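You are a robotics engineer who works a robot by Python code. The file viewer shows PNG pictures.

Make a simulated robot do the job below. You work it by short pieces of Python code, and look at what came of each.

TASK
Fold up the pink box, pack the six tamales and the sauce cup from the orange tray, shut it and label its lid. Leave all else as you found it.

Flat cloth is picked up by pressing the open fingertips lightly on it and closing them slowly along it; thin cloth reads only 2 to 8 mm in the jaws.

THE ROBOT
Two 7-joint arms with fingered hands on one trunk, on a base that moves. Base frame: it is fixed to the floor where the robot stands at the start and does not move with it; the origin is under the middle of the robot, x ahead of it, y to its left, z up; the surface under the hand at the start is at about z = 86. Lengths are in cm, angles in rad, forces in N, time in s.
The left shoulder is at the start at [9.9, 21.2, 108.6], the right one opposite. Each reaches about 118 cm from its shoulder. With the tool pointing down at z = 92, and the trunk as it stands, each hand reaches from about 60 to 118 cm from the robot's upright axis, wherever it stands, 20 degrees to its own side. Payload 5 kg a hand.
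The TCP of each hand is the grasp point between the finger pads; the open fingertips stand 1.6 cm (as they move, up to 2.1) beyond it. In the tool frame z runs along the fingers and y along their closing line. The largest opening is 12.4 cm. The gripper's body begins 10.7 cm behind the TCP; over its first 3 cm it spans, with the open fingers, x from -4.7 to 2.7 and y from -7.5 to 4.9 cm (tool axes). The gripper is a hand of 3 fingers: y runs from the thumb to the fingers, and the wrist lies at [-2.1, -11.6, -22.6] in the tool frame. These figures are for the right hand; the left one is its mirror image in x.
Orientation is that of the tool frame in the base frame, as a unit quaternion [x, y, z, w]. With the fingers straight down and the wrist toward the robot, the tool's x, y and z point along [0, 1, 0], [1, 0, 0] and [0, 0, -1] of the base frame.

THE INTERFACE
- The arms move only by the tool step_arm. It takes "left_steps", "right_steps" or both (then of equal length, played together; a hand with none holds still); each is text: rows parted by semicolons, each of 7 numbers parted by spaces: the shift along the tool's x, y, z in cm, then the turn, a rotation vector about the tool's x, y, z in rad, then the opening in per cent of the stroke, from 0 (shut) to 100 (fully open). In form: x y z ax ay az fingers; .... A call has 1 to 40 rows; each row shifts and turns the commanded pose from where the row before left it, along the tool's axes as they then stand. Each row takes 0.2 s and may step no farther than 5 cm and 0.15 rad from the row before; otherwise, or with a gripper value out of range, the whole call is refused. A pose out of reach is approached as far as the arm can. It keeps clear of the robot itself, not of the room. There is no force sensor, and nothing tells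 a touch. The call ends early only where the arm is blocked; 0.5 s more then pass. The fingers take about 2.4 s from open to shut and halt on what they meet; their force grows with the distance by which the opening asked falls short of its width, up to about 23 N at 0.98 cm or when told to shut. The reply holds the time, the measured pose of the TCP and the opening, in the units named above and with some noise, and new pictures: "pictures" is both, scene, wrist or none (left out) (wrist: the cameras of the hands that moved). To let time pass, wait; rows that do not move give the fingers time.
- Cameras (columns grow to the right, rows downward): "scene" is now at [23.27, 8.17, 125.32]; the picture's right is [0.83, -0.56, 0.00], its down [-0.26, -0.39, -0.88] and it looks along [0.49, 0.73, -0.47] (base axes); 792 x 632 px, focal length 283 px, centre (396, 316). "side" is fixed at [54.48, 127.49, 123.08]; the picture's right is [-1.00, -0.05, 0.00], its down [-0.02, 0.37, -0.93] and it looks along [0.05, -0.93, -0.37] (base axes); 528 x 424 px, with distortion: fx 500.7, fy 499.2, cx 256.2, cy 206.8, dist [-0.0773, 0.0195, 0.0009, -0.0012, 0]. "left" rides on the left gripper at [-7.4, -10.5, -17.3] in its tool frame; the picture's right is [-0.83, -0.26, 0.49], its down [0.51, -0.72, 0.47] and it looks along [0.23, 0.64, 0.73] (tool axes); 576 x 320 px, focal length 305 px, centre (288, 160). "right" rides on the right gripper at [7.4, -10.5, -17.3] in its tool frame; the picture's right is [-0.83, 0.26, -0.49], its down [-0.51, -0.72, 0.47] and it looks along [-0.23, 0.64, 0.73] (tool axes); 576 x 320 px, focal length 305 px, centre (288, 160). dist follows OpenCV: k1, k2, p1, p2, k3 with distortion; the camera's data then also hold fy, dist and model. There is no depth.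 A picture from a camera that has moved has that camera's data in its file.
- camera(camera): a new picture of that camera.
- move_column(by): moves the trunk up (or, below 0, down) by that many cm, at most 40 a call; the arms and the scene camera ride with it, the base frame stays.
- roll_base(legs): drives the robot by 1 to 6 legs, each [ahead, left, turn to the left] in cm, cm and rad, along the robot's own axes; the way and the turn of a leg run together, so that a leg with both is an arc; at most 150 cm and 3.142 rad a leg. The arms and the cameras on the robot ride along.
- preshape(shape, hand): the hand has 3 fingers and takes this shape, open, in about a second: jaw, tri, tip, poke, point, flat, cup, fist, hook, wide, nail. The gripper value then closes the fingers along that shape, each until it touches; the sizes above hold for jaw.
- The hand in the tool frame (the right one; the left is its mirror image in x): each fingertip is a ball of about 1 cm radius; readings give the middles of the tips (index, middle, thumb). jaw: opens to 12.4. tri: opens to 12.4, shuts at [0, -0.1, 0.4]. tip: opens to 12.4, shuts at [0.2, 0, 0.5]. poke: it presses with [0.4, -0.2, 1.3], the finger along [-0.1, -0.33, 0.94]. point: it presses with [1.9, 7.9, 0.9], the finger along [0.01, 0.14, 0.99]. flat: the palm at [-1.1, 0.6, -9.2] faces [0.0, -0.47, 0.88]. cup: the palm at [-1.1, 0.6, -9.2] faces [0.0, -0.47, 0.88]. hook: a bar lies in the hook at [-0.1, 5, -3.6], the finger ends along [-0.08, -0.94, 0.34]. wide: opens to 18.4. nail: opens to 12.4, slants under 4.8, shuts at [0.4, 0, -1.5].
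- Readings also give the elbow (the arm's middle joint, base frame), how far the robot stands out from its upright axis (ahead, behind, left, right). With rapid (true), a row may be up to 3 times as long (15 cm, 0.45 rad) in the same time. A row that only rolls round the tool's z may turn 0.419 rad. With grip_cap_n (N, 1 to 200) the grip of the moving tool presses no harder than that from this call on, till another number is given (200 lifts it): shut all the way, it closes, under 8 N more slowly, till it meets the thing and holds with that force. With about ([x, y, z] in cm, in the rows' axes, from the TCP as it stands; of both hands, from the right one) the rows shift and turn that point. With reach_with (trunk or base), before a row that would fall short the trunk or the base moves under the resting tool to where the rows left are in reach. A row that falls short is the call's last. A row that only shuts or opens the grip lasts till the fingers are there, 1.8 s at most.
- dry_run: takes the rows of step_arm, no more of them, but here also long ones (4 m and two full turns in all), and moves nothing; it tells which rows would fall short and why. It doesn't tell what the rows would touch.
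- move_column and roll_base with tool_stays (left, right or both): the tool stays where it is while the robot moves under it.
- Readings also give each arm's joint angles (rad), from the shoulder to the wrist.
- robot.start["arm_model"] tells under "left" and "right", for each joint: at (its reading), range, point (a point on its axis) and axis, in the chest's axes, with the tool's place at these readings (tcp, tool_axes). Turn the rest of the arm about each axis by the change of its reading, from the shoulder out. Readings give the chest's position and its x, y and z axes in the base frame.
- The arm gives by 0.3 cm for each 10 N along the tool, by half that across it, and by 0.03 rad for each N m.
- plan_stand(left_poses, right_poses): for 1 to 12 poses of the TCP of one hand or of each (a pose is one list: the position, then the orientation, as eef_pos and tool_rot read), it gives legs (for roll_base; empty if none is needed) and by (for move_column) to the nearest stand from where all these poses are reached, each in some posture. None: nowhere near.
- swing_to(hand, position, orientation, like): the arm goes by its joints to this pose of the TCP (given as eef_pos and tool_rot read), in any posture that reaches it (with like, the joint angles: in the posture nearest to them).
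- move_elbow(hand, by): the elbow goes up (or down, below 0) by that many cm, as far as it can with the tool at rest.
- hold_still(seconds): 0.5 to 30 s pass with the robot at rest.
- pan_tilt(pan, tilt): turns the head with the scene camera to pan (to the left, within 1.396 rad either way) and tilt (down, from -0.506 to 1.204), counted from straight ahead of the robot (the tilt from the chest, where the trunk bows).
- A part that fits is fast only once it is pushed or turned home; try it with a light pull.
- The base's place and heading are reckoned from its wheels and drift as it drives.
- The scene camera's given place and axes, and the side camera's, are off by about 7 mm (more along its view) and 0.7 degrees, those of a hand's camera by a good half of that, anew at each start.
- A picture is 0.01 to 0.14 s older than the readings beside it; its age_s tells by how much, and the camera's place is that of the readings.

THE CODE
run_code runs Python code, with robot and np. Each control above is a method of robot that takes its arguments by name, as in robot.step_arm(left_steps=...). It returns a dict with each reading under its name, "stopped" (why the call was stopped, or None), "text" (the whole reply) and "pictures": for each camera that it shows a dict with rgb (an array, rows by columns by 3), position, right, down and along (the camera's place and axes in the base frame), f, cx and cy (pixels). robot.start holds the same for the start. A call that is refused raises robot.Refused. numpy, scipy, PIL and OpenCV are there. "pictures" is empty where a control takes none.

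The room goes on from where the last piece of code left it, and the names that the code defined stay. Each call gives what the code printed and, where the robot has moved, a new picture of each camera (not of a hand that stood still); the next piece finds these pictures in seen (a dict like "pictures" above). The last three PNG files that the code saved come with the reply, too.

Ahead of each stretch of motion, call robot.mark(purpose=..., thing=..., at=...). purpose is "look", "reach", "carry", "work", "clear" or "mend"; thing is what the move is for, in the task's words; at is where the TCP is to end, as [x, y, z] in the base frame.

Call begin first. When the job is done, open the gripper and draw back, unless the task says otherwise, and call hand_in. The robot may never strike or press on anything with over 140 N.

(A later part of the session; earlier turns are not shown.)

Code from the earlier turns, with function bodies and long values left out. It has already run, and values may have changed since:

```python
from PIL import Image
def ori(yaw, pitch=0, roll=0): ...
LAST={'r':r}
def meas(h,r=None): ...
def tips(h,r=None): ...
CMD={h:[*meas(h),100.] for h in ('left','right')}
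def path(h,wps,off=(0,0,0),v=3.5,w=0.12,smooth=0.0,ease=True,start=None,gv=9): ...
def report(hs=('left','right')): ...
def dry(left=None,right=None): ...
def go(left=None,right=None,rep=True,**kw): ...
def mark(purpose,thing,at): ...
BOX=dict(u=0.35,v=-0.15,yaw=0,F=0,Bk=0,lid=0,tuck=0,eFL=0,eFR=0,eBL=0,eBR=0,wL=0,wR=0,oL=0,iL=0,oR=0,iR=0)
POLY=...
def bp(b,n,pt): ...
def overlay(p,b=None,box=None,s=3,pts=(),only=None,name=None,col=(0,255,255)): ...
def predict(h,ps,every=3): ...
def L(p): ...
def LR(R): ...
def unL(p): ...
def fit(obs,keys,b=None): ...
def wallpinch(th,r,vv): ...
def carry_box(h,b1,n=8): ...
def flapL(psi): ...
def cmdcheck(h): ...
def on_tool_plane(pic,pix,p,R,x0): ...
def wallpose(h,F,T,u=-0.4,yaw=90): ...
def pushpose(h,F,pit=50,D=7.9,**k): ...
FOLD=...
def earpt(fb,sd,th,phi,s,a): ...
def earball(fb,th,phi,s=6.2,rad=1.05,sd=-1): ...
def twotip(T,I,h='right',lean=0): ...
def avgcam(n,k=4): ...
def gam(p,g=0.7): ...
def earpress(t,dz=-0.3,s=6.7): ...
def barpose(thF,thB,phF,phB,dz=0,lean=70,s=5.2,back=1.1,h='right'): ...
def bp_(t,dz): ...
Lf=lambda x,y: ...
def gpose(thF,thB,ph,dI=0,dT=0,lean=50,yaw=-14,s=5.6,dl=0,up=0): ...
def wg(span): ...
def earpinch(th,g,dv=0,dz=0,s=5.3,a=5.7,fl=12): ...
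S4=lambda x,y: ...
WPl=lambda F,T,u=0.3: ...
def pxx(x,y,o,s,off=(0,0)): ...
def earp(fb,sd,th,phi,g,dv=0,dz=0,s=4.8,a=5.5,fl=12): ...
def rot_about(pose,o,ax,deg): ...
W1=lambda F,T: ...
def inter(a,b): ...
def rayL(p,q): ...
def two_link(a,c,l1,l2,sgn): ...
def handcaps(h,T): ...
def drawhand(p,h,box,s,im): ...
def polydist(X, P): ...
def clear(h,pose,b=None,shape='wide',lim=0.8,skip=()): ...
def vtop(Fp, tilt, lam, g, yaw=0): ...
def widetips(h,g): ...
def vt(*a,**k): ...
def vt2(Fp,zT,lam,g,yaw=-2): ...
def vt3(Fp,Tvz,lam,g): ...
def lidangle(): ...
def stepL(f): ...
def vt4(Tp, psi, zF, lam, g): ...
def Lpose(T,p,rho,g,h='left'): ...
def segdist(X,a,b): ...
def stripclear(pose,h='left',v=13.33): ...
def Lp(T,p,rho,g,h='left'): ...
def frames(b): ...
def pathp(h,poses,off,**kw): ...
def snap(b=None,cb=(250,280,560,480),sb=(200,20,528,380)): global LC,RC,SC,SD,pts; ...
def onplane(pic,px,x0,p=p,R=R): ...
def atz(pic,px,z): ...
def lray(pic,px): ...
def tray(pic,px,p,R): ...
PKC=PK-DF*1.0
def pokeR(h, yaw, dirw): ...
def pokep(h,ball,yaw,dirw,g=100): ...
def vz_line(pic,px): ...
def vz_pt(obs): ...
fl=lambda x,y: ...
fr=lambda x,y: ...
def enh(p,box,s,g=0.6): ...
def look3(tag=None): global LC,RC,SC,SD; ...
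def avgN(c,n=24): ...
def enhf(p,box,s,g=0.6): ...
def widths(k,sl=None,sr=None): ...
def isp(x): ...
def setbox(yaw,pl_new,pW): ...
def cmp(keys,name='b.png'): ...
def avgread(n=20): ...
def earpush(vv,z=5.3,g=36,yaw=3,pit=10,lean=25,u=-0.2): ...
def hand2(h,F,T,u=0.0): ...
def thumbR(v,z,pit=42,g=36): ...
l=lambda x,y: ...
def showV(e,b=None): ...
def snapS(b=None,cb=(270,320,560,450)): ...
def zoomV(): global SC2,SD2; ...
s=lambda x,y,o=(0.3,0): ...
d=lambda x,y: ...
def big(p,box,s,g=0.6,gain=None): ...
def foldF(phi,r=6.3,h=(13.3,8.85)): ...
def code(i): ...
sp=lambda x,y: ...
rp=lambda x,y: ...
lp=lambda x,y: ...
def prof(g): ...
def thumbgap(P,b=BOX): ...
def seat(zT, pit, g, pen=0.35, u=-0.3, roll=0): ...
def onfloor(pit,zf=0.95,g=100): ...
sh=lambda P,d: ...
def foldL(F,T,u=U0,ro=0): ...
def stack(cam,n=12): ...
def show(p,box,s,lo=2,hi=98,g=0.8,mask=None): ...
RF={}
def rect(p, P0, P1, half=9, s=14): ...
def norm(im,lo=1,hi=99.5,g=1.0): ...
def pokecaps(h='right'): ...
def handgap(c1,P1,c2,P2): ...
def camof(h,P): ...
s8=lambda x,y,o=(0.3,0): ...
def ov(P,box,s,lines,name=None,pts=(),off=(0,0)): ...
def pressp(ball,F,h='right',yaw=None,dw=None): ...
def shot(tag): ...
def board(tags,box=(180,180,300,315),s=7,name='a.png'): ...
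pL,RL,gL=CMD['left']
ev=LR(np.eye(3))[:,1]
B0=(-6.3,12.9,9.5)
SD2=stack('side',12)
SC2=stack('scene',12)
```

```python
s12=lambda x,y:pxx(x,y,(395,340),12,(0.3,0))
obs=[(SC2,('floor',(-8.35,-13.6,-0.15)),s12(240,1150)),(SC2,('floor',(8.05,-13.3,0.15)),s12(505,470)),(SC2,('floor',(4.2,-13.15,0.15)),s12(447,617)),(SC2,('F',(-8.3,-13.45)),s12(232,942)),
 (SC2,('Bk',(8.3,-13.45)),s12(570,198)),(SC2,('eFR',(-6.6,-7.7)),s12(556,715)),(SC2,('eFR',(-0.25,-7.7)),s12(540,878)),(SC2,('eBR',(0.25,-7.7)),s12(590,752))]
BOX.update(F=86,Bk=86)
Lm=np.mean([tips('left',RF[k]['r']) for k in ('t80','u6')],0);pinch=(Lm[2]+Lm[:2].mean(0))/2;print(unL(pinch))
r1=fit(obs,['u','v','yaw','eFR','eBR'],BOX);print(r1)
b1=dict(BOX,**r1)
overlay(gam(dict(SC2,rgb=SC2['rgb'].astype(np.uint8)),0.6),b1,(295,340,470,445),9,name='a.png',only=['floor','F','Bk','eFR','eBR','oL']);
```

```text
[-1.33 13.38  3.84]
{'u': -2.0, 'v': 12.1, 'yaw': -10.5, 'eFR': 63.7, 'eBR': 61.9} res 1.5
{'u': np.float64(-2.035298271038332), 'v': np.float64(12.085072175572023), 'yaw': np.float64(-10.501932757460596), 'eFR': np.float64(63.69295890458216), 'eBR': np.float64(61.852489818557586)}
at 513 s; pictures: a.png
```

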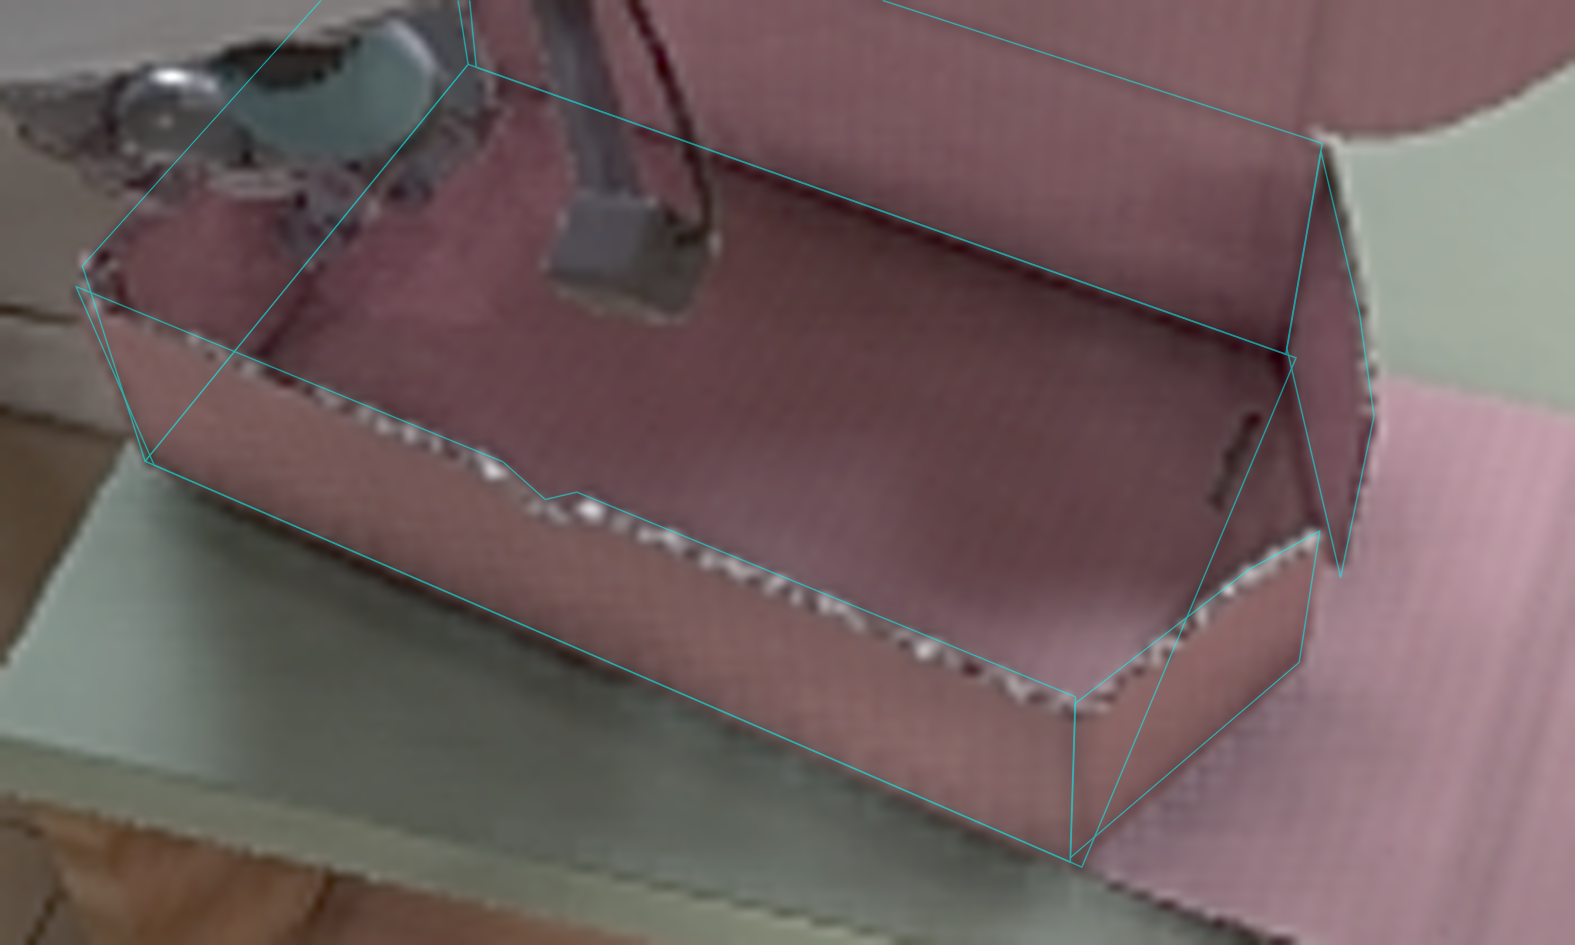

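```python
import inspect
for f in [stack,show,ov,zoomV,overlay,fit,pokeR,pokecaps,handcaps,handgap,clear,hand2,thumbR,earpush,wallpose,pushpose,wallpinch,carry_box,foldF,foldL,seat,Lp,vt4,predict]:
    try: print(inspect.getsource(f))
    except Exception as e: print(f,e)
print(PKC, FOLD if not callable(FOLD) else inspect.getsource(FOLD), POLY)
sc=stack('scene',8); sd=stack('side',8); rc=stack('right',8)
Image.fromarray(show(sc,(280,300,480,480),6,hi=99)).save('a.png')
Image.fromarray(show(sd,(150,30,528,400),3,hi=99)).save('b.png')
Image.fromarray(show(rc,(0,0,576,320),2,hi=99)).save('c.png')
```

```text
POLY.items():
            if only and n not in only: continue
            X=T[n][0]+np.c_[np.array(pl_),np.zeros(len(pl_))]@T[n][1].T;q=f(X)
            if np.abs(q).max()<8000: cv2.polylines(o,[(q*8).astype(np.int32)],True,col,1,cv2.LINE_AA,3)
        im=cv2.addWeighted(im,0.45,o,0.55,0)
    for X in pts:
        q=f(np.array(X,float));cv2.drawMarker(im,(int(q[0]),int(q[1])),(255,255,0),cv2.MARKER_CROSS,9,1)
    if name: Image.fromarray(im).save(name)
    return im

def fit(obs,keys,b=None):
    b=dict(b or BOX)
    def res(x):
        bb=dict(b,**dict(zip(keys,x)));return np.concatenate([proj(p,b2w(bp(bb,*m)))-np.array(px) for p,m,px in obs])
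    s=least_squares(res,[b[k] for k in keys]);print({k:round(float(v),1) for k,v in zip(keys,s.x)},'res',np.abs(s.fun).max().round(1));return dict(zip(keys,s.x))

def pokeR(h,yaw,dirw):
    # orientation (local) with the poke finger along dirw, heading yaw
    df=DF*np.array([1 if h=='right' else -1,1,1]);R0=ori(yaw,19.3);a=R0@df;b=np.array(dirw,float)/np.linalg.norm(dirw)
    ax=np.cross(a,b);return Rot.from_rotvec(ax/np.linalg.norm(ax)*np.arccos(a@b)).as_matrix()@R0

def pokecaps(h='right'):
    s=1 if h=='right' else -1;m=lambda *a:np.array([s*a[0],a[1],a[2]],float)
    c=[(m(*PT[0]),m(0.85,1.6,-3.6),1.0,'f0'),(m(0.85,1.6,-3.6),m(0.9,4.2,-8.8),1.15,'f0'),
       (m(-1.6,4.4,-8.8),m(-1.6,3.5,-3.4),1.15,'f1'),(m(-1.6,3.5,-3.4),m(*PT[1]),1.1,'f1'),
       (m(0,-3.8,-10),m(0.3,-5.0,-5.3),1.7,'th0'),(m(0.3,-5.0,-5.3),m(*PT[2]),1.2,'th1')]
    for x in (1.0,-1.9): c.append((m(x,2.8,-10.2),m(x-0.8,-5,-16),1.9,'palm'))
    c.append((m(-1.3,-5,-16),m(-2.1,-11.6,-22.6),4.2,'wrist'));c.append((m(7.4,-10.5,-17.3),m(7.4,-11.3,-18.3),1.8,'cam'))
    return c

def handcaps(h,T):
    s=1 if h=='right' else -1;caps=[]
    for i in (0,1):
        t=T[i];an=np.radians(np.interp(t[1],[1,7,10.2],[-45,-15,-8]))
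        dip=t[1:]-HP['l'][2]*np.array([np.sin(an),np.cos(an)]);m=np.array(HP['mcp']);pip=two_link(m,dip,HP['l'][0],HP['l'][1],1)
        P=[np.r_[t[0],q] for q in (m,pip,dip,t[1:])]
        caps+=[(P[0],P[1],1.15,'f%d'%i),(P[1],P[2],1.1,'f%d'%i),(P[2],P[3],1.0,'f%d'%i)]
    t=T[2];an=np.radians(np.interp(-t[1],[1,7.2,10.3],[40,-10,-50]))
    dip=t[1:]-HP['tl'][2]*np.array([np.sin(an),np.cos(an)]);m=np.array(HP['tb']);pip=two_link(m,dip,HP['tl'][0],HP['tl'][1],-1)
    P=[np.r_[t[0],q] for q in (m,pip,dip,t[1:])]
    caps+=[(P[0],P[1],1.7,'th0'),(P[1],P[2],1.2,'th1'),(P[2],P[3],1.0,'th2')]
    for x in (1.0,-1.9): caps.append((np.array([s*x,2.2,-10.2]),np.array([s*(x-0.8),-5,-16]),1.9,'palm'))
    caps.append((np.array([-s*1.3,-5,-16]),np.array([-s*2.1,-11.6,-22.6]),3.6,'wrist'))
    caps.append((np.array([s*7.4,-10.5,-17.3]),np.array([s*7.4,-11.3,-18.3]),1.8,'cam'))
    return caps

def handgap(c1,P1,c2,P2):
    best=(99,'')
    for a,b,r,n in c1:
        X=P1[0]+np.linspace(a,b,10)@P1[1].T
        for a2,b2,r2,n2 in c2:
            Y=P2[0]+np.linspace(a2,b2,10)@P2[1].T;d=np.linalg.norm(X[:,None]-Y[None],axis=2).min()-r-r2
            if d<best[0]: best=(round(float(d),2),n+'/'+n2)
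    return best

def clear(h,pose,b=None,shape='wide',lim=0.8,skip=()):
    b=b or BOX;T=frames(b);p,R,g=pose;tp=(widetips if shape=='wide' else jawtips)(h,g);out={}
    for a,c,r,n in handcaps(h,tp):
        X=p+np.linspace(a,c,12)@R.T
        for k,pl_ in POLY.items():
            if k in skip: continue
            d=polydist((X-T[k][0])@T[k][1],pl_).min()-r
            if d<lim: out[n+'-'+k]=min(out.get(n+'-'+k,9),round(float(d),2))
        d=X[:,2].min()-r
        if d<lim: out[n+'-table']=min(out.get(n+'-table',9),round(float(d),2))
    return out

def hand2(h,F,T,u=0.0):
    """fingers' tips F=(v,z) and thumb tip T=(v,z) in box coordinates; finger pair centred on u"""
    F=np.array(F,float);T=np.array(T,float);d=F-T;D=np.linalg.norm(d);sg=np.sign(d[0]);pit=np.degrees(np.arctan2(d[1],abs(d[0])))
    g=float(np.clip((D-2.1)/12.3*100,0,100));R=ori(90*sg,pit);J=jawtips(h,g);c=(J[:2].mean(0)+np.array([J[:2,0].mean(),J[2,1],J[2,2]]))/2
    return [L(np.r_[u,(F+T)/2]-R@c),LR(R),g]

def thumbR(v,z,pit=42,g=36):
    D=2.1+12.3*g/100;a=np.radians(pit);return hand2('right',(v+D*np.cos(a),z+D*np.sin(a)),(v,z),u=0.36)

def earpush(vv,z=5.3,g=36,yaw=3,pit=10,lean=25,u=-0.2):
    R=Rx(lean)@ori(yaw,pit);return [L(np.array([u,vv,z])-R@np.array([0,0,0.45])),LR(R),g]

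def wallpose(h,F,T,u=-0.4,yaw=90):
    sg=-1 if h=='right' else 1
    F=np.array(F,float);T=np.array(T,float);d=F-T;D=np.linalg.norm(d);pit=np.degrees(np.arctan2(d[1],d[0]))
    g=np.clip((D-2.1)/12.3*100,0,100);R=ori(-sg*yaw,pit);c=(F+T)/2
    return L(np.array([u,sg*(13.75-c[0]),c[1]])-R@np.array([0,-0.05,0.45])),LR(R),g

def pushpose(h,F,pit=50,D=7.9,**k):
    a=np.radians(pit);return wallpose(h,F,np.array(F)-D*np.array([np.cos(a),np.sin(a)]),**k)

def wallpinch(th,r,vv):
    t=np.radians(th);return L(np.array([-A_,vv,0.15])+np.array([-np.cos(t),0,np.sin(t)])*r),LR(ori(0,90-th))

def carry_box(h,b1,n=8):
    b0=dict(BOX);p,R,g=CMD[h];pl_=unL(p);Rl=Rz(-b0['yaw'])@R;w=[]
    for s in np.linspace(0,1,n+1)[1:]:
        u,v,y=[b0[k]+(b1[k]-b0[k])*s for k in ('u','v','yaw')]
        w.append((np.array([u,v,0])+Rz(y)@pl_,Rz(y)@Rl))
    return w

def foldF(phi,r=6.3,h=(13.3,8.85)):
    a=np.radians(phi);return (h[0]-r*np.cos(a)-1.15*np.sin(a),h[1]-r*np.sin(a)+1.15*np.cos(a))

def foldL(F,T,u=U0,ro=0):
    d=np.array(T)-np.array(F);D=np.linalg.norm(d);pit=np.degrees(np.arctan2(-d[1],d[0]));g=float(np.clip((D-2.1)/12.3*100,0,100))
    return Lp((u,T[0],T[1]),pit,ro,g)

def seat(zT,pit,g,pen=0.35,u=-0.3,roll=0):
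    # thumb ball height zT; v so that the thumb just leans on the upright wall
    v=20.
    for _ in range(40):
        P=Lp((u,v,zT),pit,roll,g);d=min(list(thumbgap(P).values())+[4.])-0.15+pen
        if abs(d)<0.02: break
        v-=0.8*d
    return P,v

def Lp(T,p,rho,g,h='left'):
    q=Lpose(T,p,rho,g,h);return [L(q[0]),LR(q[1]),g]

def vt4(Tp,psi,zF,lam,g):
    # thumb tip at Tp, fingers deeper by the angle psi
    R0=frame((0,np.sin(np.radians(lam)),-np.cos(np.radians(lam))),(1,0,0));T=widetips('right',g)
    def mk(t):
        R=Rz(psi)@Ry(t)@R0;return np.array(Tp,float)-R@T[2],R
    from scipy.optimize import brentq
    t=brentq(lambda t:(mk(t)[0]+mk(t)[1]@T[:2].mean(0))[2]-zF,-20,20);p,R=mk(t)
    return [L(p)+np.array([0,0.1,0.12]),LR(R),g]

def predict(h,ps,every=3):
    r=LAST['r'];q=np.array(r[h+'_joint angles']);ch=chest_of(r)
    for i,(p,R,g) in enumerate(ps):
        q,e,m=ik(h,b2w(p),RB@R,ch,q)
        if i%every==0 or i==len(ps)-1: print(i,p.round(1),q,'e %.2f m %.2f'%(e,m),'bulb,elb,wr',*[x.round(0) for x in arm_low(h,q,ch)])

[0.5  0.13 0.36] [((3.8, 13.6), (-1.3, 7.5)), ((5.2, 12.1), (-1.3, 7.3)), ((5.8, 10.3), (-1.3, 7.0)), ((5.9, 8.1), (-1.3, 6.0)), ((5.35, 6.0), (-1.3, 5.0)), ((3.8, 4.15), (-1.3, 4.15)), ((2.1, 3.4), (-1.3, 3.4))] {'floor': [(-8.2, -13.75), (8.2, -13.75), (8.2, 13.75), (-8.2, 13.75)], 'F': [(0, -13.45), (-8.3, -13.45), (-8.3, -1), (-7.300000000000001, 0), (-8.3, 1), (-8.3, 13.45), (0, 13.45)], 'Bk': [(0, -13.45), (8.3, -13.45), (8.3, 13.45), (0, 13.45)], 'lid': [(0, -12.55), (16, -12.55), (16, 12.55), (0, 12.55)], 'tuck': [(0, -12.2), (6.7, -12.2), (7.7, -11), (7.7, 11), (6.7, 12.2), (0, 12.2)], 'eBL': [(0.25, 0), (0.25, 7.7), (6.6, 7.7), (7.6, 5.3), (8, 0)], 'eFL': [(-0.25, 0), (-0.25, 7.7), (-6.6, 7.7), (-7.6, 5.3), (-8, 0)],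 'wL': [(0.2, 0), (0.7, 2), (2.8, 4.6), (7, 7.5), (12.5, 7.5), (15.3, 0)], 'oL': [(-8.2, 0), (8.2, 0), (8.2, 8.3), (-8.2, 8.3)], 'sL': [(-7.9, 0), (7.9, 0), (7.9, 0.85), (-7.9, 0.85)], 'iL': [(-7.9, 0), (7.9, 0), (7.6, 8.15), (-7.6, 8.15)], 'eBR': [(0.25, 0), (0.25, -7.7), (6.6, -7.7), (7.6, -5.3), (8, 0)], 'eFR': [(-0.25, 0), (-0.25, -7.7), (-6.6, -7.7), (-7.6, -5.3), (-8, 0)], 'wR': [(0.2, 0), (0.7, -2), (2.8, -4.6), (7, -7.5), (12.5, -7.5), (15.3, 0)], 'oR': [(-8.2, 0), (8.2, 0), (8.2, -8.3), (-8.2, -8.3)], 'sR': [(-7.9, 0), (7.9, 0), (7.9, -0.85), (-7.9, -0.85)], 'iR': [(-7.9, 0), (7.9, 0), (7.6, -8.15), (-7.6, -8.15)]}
at 513 s; pictures: a.png, b.png, c.png
```

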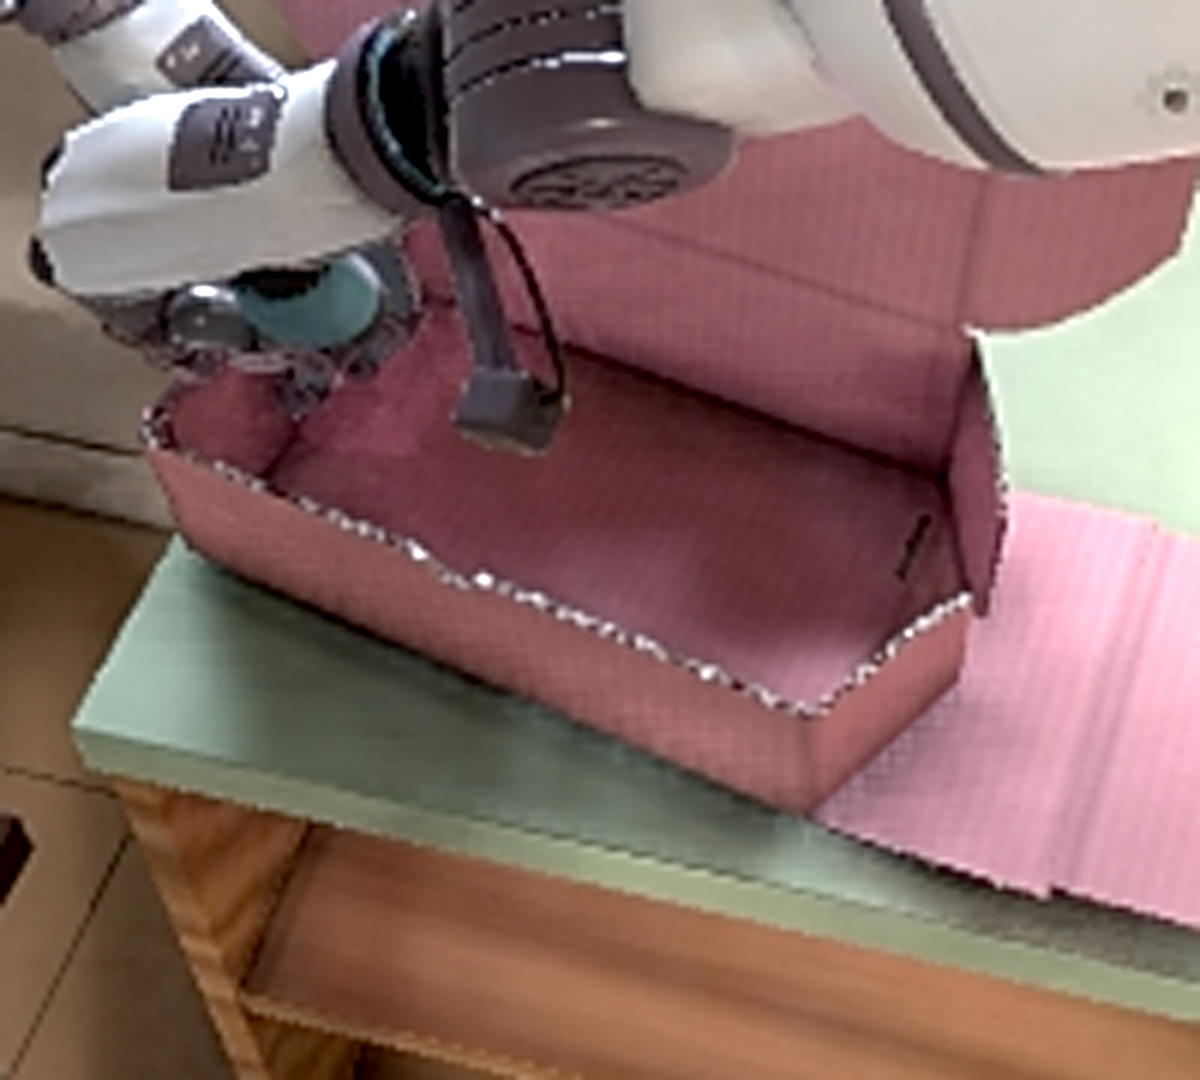

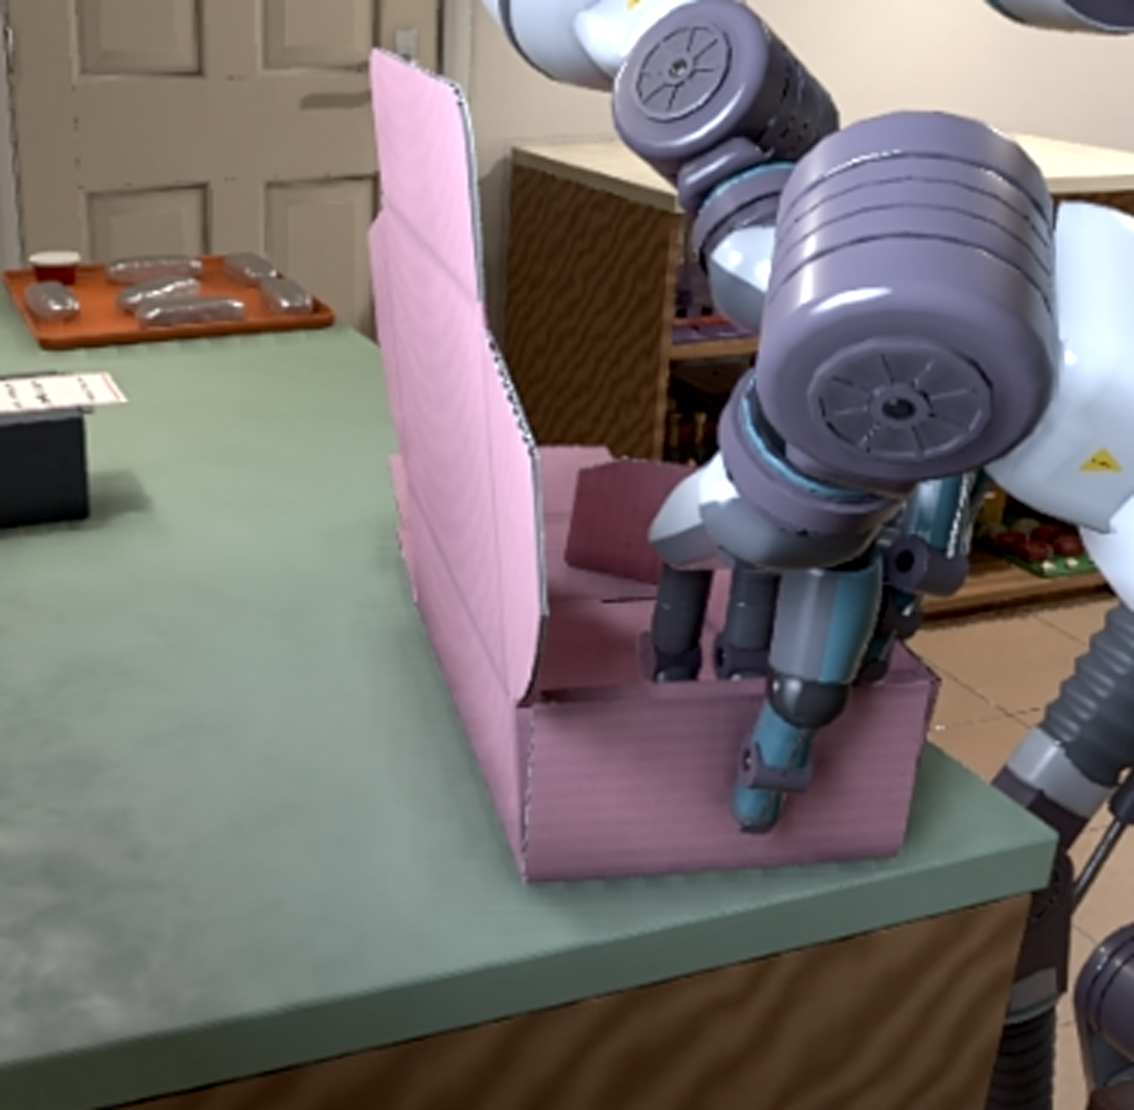

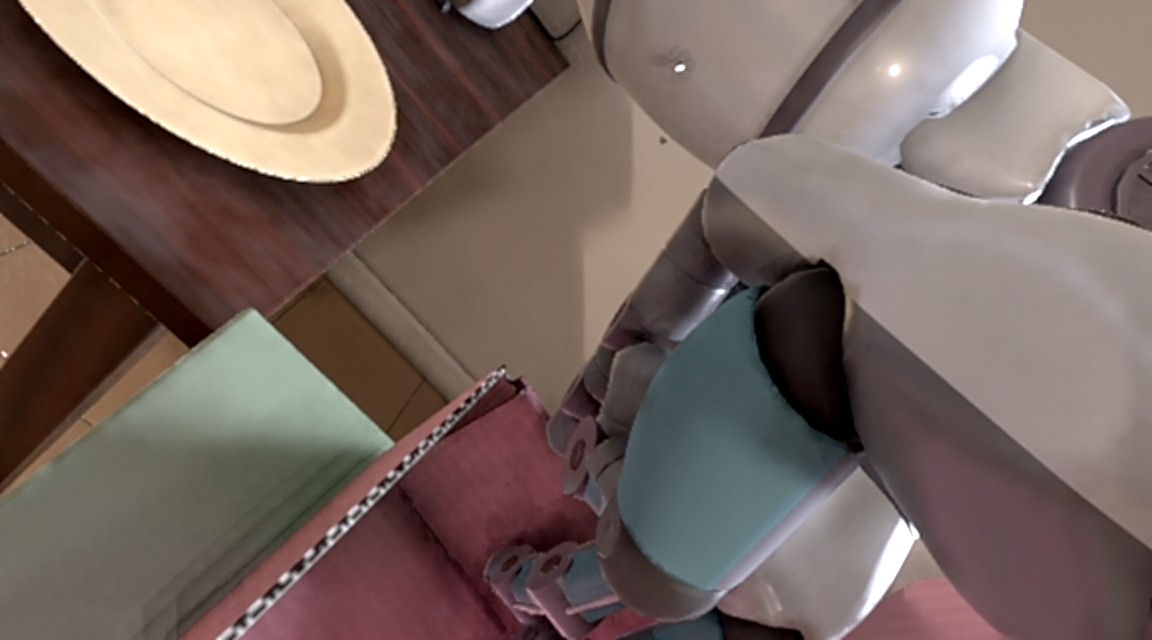

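```python
BOXold=dict(BOX);PTOP=pressp(B0,6);RTOP=PTOP[1].copy();BTOP=L(B0)
BOX.update(b1)
print('top ball in new local',unL(BTOP).round(2))
kB=bp(BOX,'eBR',(7.6,-5.0));kF=bp(BOX,'eFR',(-7.6,-5.0));print(unL(kB),unL(kF))
def pk(ball,R,F=0):
    z=R[:,2];f=np.array([0,0,-F]);return [np.array(ball,float)-R@PKC+0.015*f+0.015*(f@z)*z,R,100]
RE=LR(ori(95,8))
ps=path('right',[(BTOP+[-0.8,-1.0,3.5],RTOP),(kB+[-2,5,5.5],RE),(kB+[0,0,2.6],RE)],off=PKC,v=3.0,smooth=0.8)
dry(right=ps);predict('right',ps,3)
Lc=handcaps('left',np.array(LAST['r']['left_fingertips']))
print([handgap(pokecaps(),p,Lc,CMD['left']) for p in ps[:6]])
T=frames(BOX)
for p in ps[::2]:
    out={}
    for a,c,r,n in pokecaps():
        X=p[0]+np.linspace(a,c,10)@p[1].T
        for k,pl_ in POLY.items():
            d=polydist((X-T[k][0])@T[k][1],pl_).min()-r
            if d<2: out[n+'-'+k]=round(float(min(d,out.get(n+'-'+k,9))),1)
    print(out)
```

```text
top ball in new local [-6.23 12.88  9.5 ]
[  4.33 -15.81   8.04] [ -4.26 -15.67   8.04]
right 14 every row is in reach
right fingertips at the last pose, as now bent (base frame): [[50.1, 43.7, 96.5], [52.1, 42.7, 102.5], [50.1, 42.3, 101.8]]
0 [-5.6 25.4 10.6] [ 2.2   0.12 -2.1   1.81  1.05 -0.18  0.34] e 0.00 m 0.46 bulb,elb,wr [-7. -3. 37.] [-10. -29.  52.] [-7.  9. 30.]
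3 [-5.4 20.  13.5] [ 2.35  0.17 -2.2   1.89  1.17 -0.09  0.36] e 0.00 m 0.36 bulb,elb,wr [-7. -7. 41.] [-12. -32.  58.] [-7.  4. 33.]
6 [-4.  11.5 13.7] [ 2.54  0.16 -2.46  1.94  1.2   0.15  0.51] e 0.00 m 0.11 bulb,elb,wr [ -7. -13.  44.] [-15. -32.  66.] [-4. -4. 34.]
9 [-2.6  3.1 13.7] [ 2.58  0.26 -2.57  1.95  0.78  0.24  0.98] e 0.01 m 0.00 bulb,elb,wr [ -6. -20.  45.] [-17. -37.  67.] [ -2. -12.  34.]
12 [-0.5 -3.7 11.4] [ 2.52  0.41 -2.57  1.92  0.33  0.28  1.33] e 0.00 m 0.00 bulb,elb,wr [ -4. -27.  42.] [-18. -44.  63.] [  0. -18.  32.]
13 [-0.2 -4.5 11. ] [ 2.51  0.43 -2.57  1.91  0.29  0.28  1.34] e 0.00 m 0.00 bulb,elb,wr [ -4. -28.  42.] [-18. -45.  63.] [  1. -19.  32.]
[(0.85, 'f1/palm'), (1.29, 'f1/palm'), (1.17, 'f1/palm'), (1.27, 'f1/palm'), (2.17, 'f1/palm'), (3.97, 'f1/palm')]
{'f0-F': 1.9, 'f0-eFL': 1.2, 'f0-oL': 1.0, 'f0-sL': 0.6, 'f0-iL': 0.7}
{}
{}
{}
{}
{}
{'palm-lid': 1.9, 'palm-wR': 1.5}
at 513 s; pictures: scene, side
```

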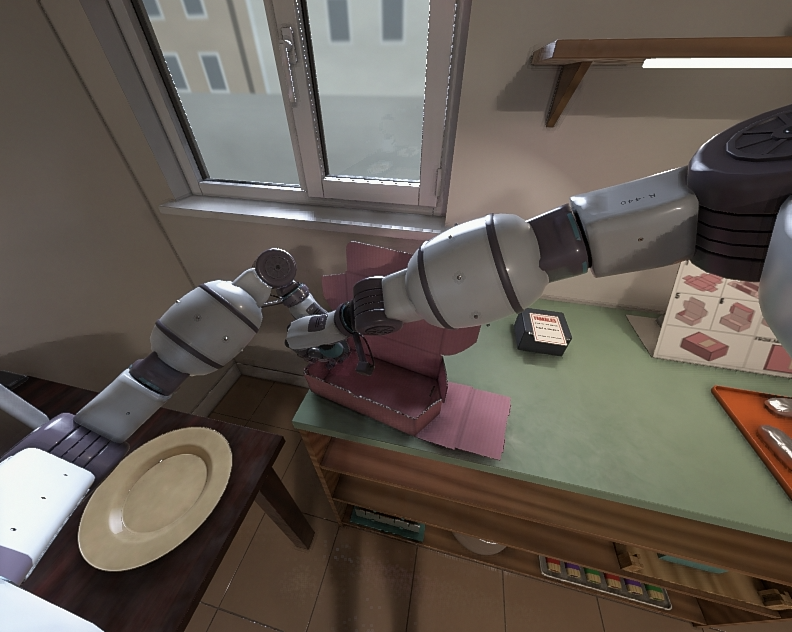

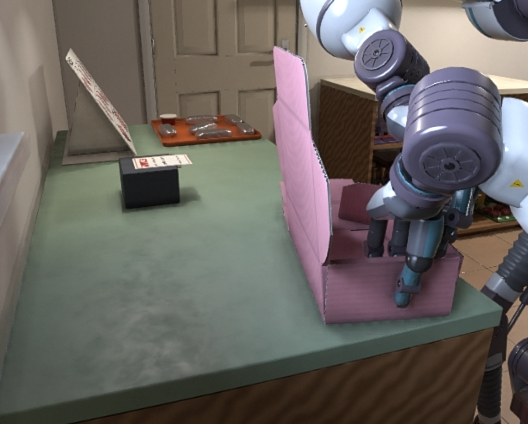

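```python
RE=pokep('right',(0,0,0),103,(0.33,-0.1,-1))[1]
ps=path('right',[(BTOP+[-0.8,-1.0,3.3],RTOP),(kB+[-2,5,5.0],RE),(kB+[0,0,2.6],RE)],off=PKC,v=3.0,smooth=0.8)
predict('right',ps,4);print(RE.round(2))
mark('reach','pink box back ear',ps[-1][0])
go(right=ps)
RF['e0']=stack('right',10);RF['e0']['r']=LAST['r'];SDe0=stack('side',12);SCe0=stack('scene',10)
Image.fromarray(show(RF['e0'],(0,0,576,320),2,hi=99)).save('c.png')
```

```text
0 [-5.6 25.4 10.6] [ 2.2   0.12 -2.1   1.81  1.05 -0.18  0.34] e 0.00 m 0.46 bulb,elb,wr [-7. -3. 37.] [-10. -29.  52.] [-7.  9. 30.]
4 [-5.  17.1 13.3] [ 2.36  0.22 -2.23  1.93  1.13 -0.07  0.34] e 0.00 m 0.34 bulb,elb,wr [ -7. -10.  41.] [-12. -35.  59.] [-6.  1. 33.]
8 [-3.1  6.  13.4] [ 2.54  0.27 -2.5   1.99  1.12  0.17  0.42] e 0.00 m 0.07 bulb,elb,wr [ -7. -19.  44.] [-16. -38.  66.] [ -4. -10.  33.]
12 [-0.6 -3.6 11.5] [ 2.52  0.44 -2.57  1.97  0.56  0.24  0.85] e 0.00 m 0.00 bulb,elb,wr [ -6. -28.  42.] [-18. -46.  63.] [ -2. -19.  32.]
13 [-0.2 -4.4 11.1] [ 2.51  0.46 -2.57  1.96  0.5   0.24  0.88] e 0.00 m 0.00 bulb,elb,wr [ -5. -28.  41.] [-18. -46.  63.] [ -1. -20.  31.]
[[-0.98 -0.07  0.18]
 [-0.04  0.98  0.18]
 [-0.19  0.17 -0.97]]
right tcp [-0.28 -4.52 11.  ] err [-0.06 -0.1  -0.06] rot err [-0.1  -0.18  0.22] w 0.02 elbow [-18. -47.  62.] q [ 2.52  0.47 -2.56  1.97  0.49  0.24  0.89]
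   tips [[-0.58, -4.28, 10.56], [0.01, -5.92, 16.64], [-1.95, -5.86, 15.61]]
at 517 s; pictures: scene, right, side, c.png
```

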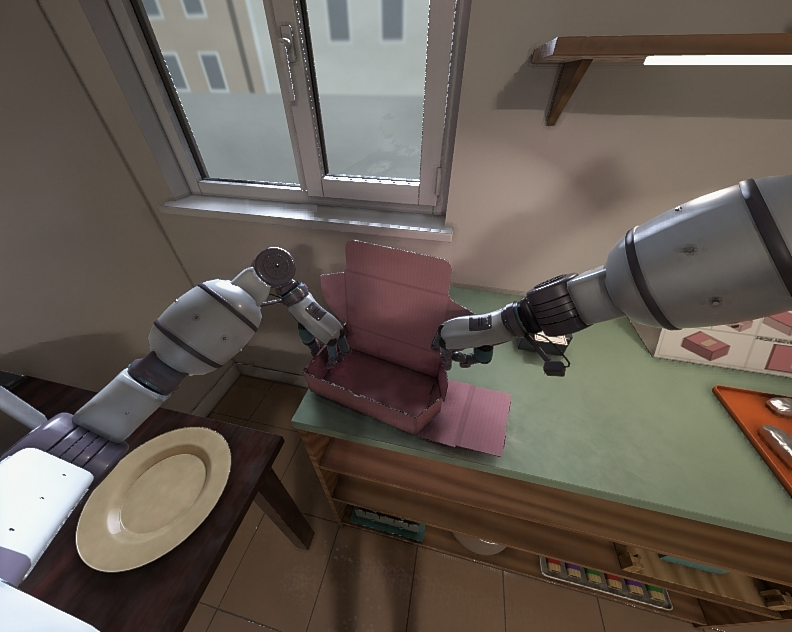

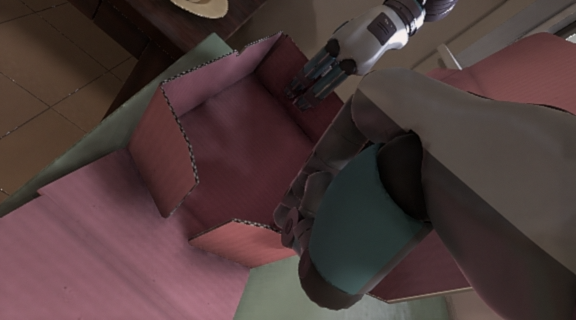

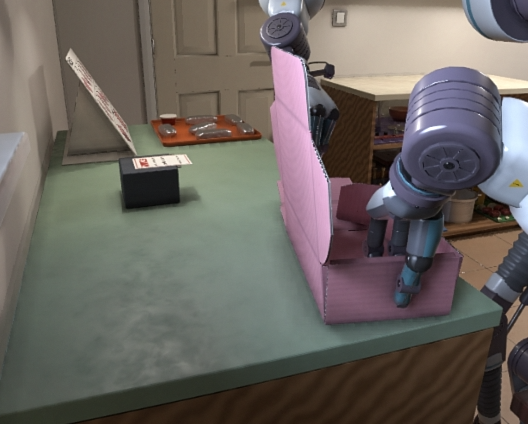

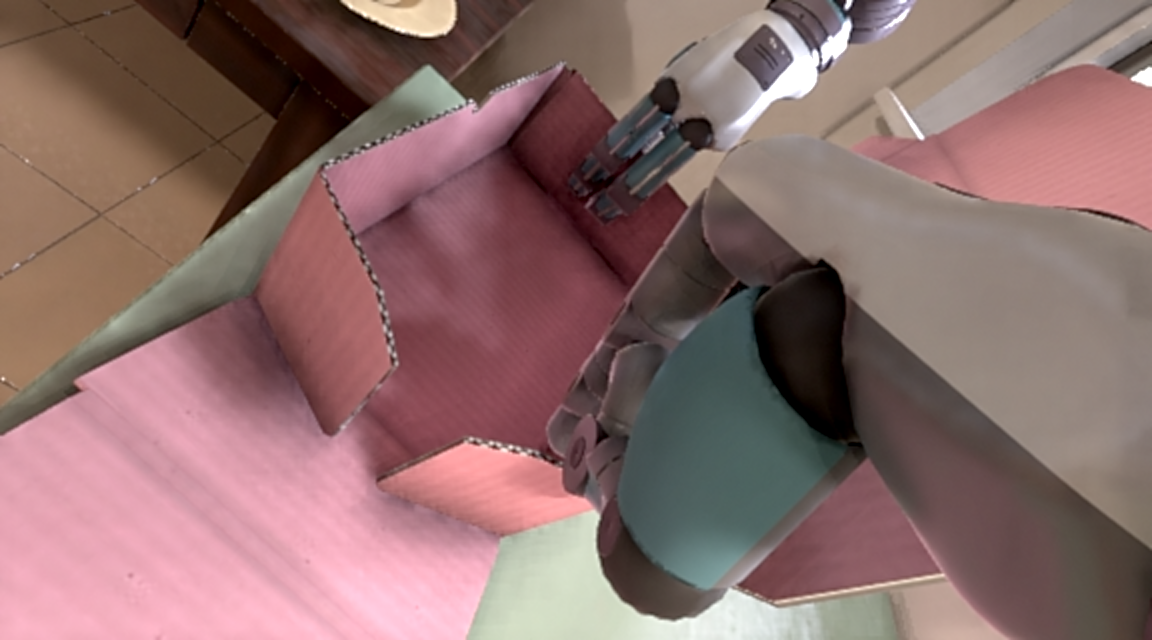

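```python
P=RF['e0']
def pl(n,b=None): 
    b=b or BOX;q=POLY[n]+[POLY[n][0]];return [unL(bp(b,n,x)) for x in q]
ball=unL(tips('right')[0])
im=ov(P,(120,10,340,280),5,[pl('eFR'),pl('eBR'),pl('F'),pl('floor')],name='a.png',pts=[ball,ball-[0,0,1],ball-[0,0,2.5]],off=(-1.5,-4))
Image.fromarray(show(P,(120,10,340,280),5,hi=97)).save('b.png')
ov(SCe0,(395,325,475,440),9,[pl('eFR'),pl('eBR'),pl('F'),pl('floor')],name='c.png',pts=[ball],off=(0.3,0))
```

```text
at 517 s; pictures: a.png, b.png, c.png
```

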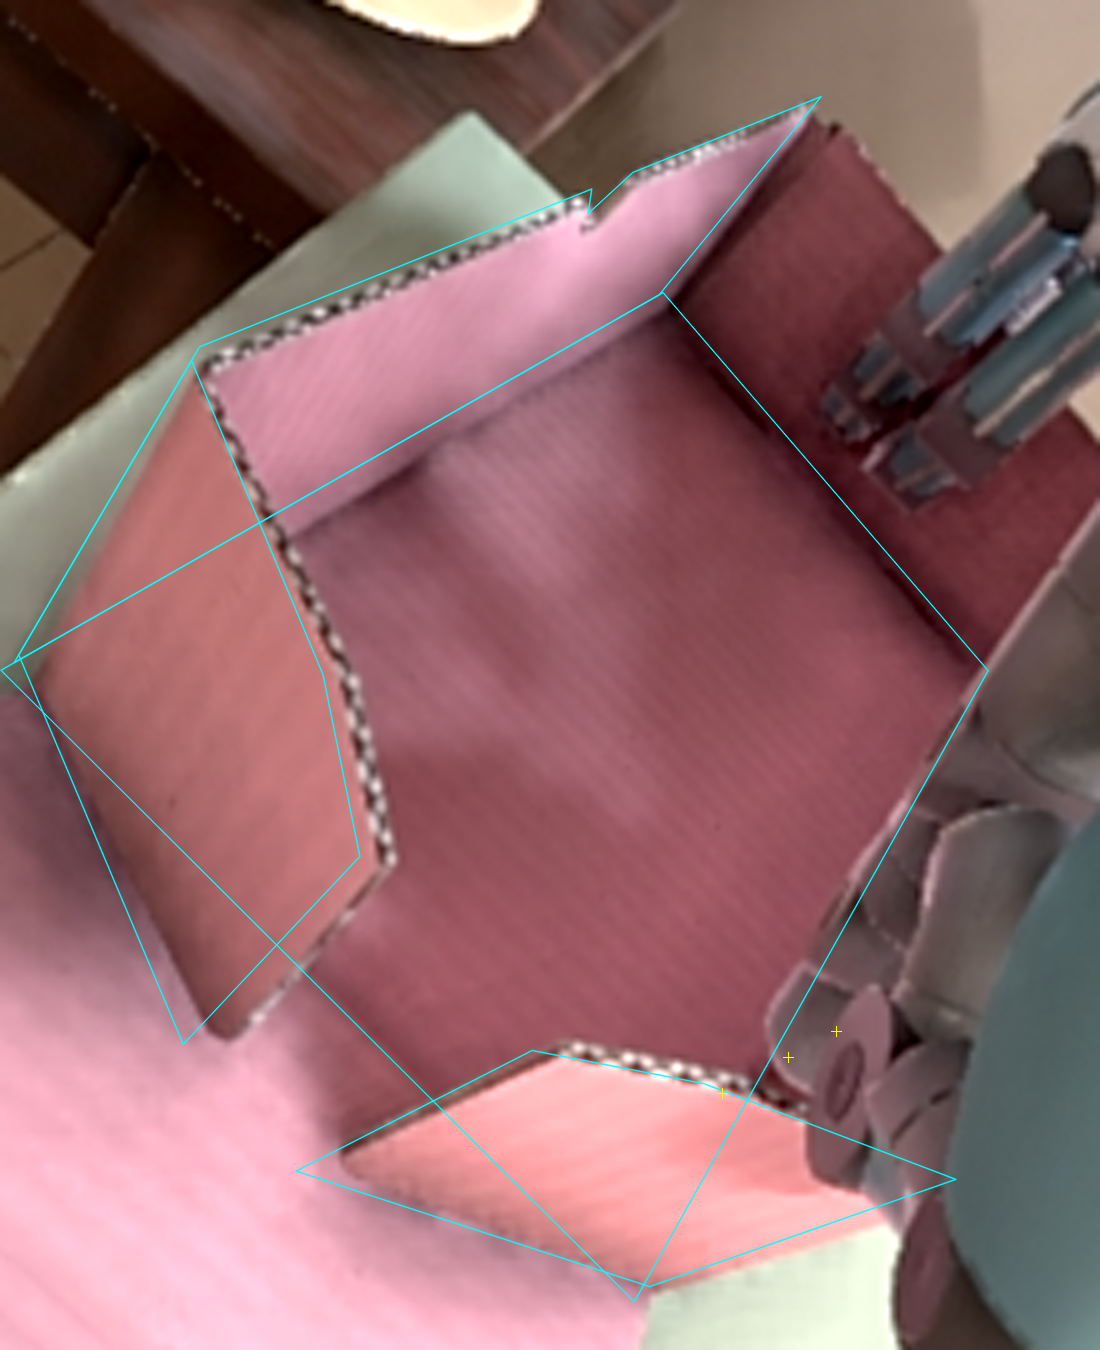

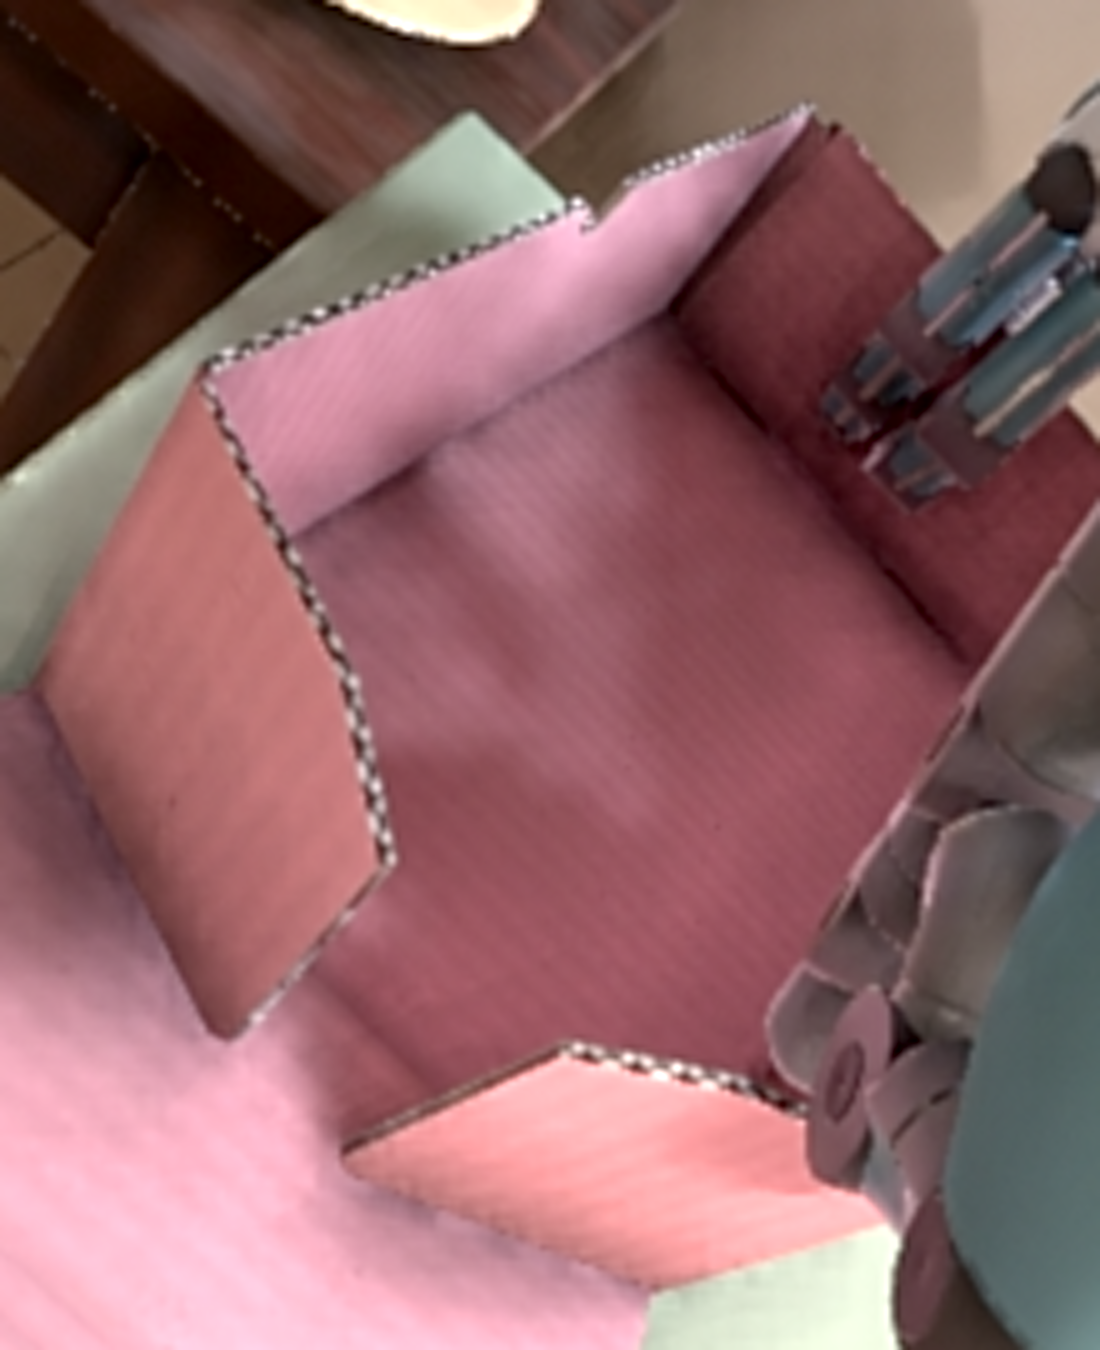

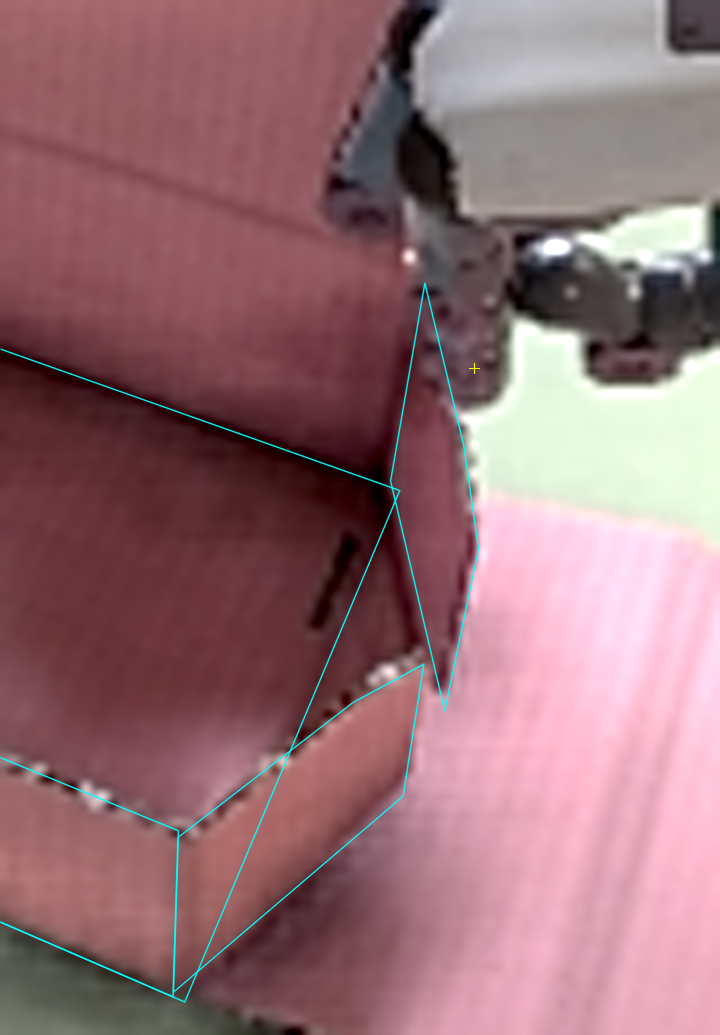

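```python
ballB=tips('right')[0]+(CMD['right'][0]-meas('right')[0])+LR(np.eye(3))@np.array([-0.05,0.1,0]);ballB[2]=8.75
ps=pathp('right',[pk(ballB+[0,0,0.5],RE,0),pk(ballB,RE,22)],PKC,v=0.5)
mark('work','pink box back wall',ps[-1][0])
go(right=ps+[ps[-1]]);report(('left',))
RF['e1']=stack('right',10);RF['e1']['r']=LAST['r'];SDe1=stack('side',12);SCe1=stack('scene',10)
Image.fromarray(np.vstack([show(s_,(300,235,470,335),6,hi=99) for s_ in (SDe0,SDe1)])).save('a.png')
Image.fromarray(np.hstack([show(s_,(120,10,340,280),3,hi=99) for s_ in (RF['e0'],RF['e1'])])).save('b.png')
```

```text
right tcp [ 0.04 -4.38  8.43] err [ 0.11 -0.2  -0.1 ] rot err [-0.1  -0.18  0.22] w 0.02 elbow [-17. -47.  60.] q [ 2.46  0.47 -2.54  1.94  0.48  0.22  0.87]
   tips [[-0.36, -4.27, 7.97], [0.34, -5.78, 14.07], [-1.6, -5.81, 13.0]]
left tcp [-0.96 25.56  4.13] err [-0.03  0.09  0.06] rot err [-0.13  0.11 -0.12] w 0.91 elbow [-38.  50.  15.] q [ 0.9   0.82 -0.35  1.75  1.53 -1.7  -1.15]
   tips [[-1.94, 24.58, 3.71], [0.37, 24.14, 3.73], [-0.82, 26.77, 3.92]]
at 519 s; pictures: scene, right, side, a.png, b.png
```

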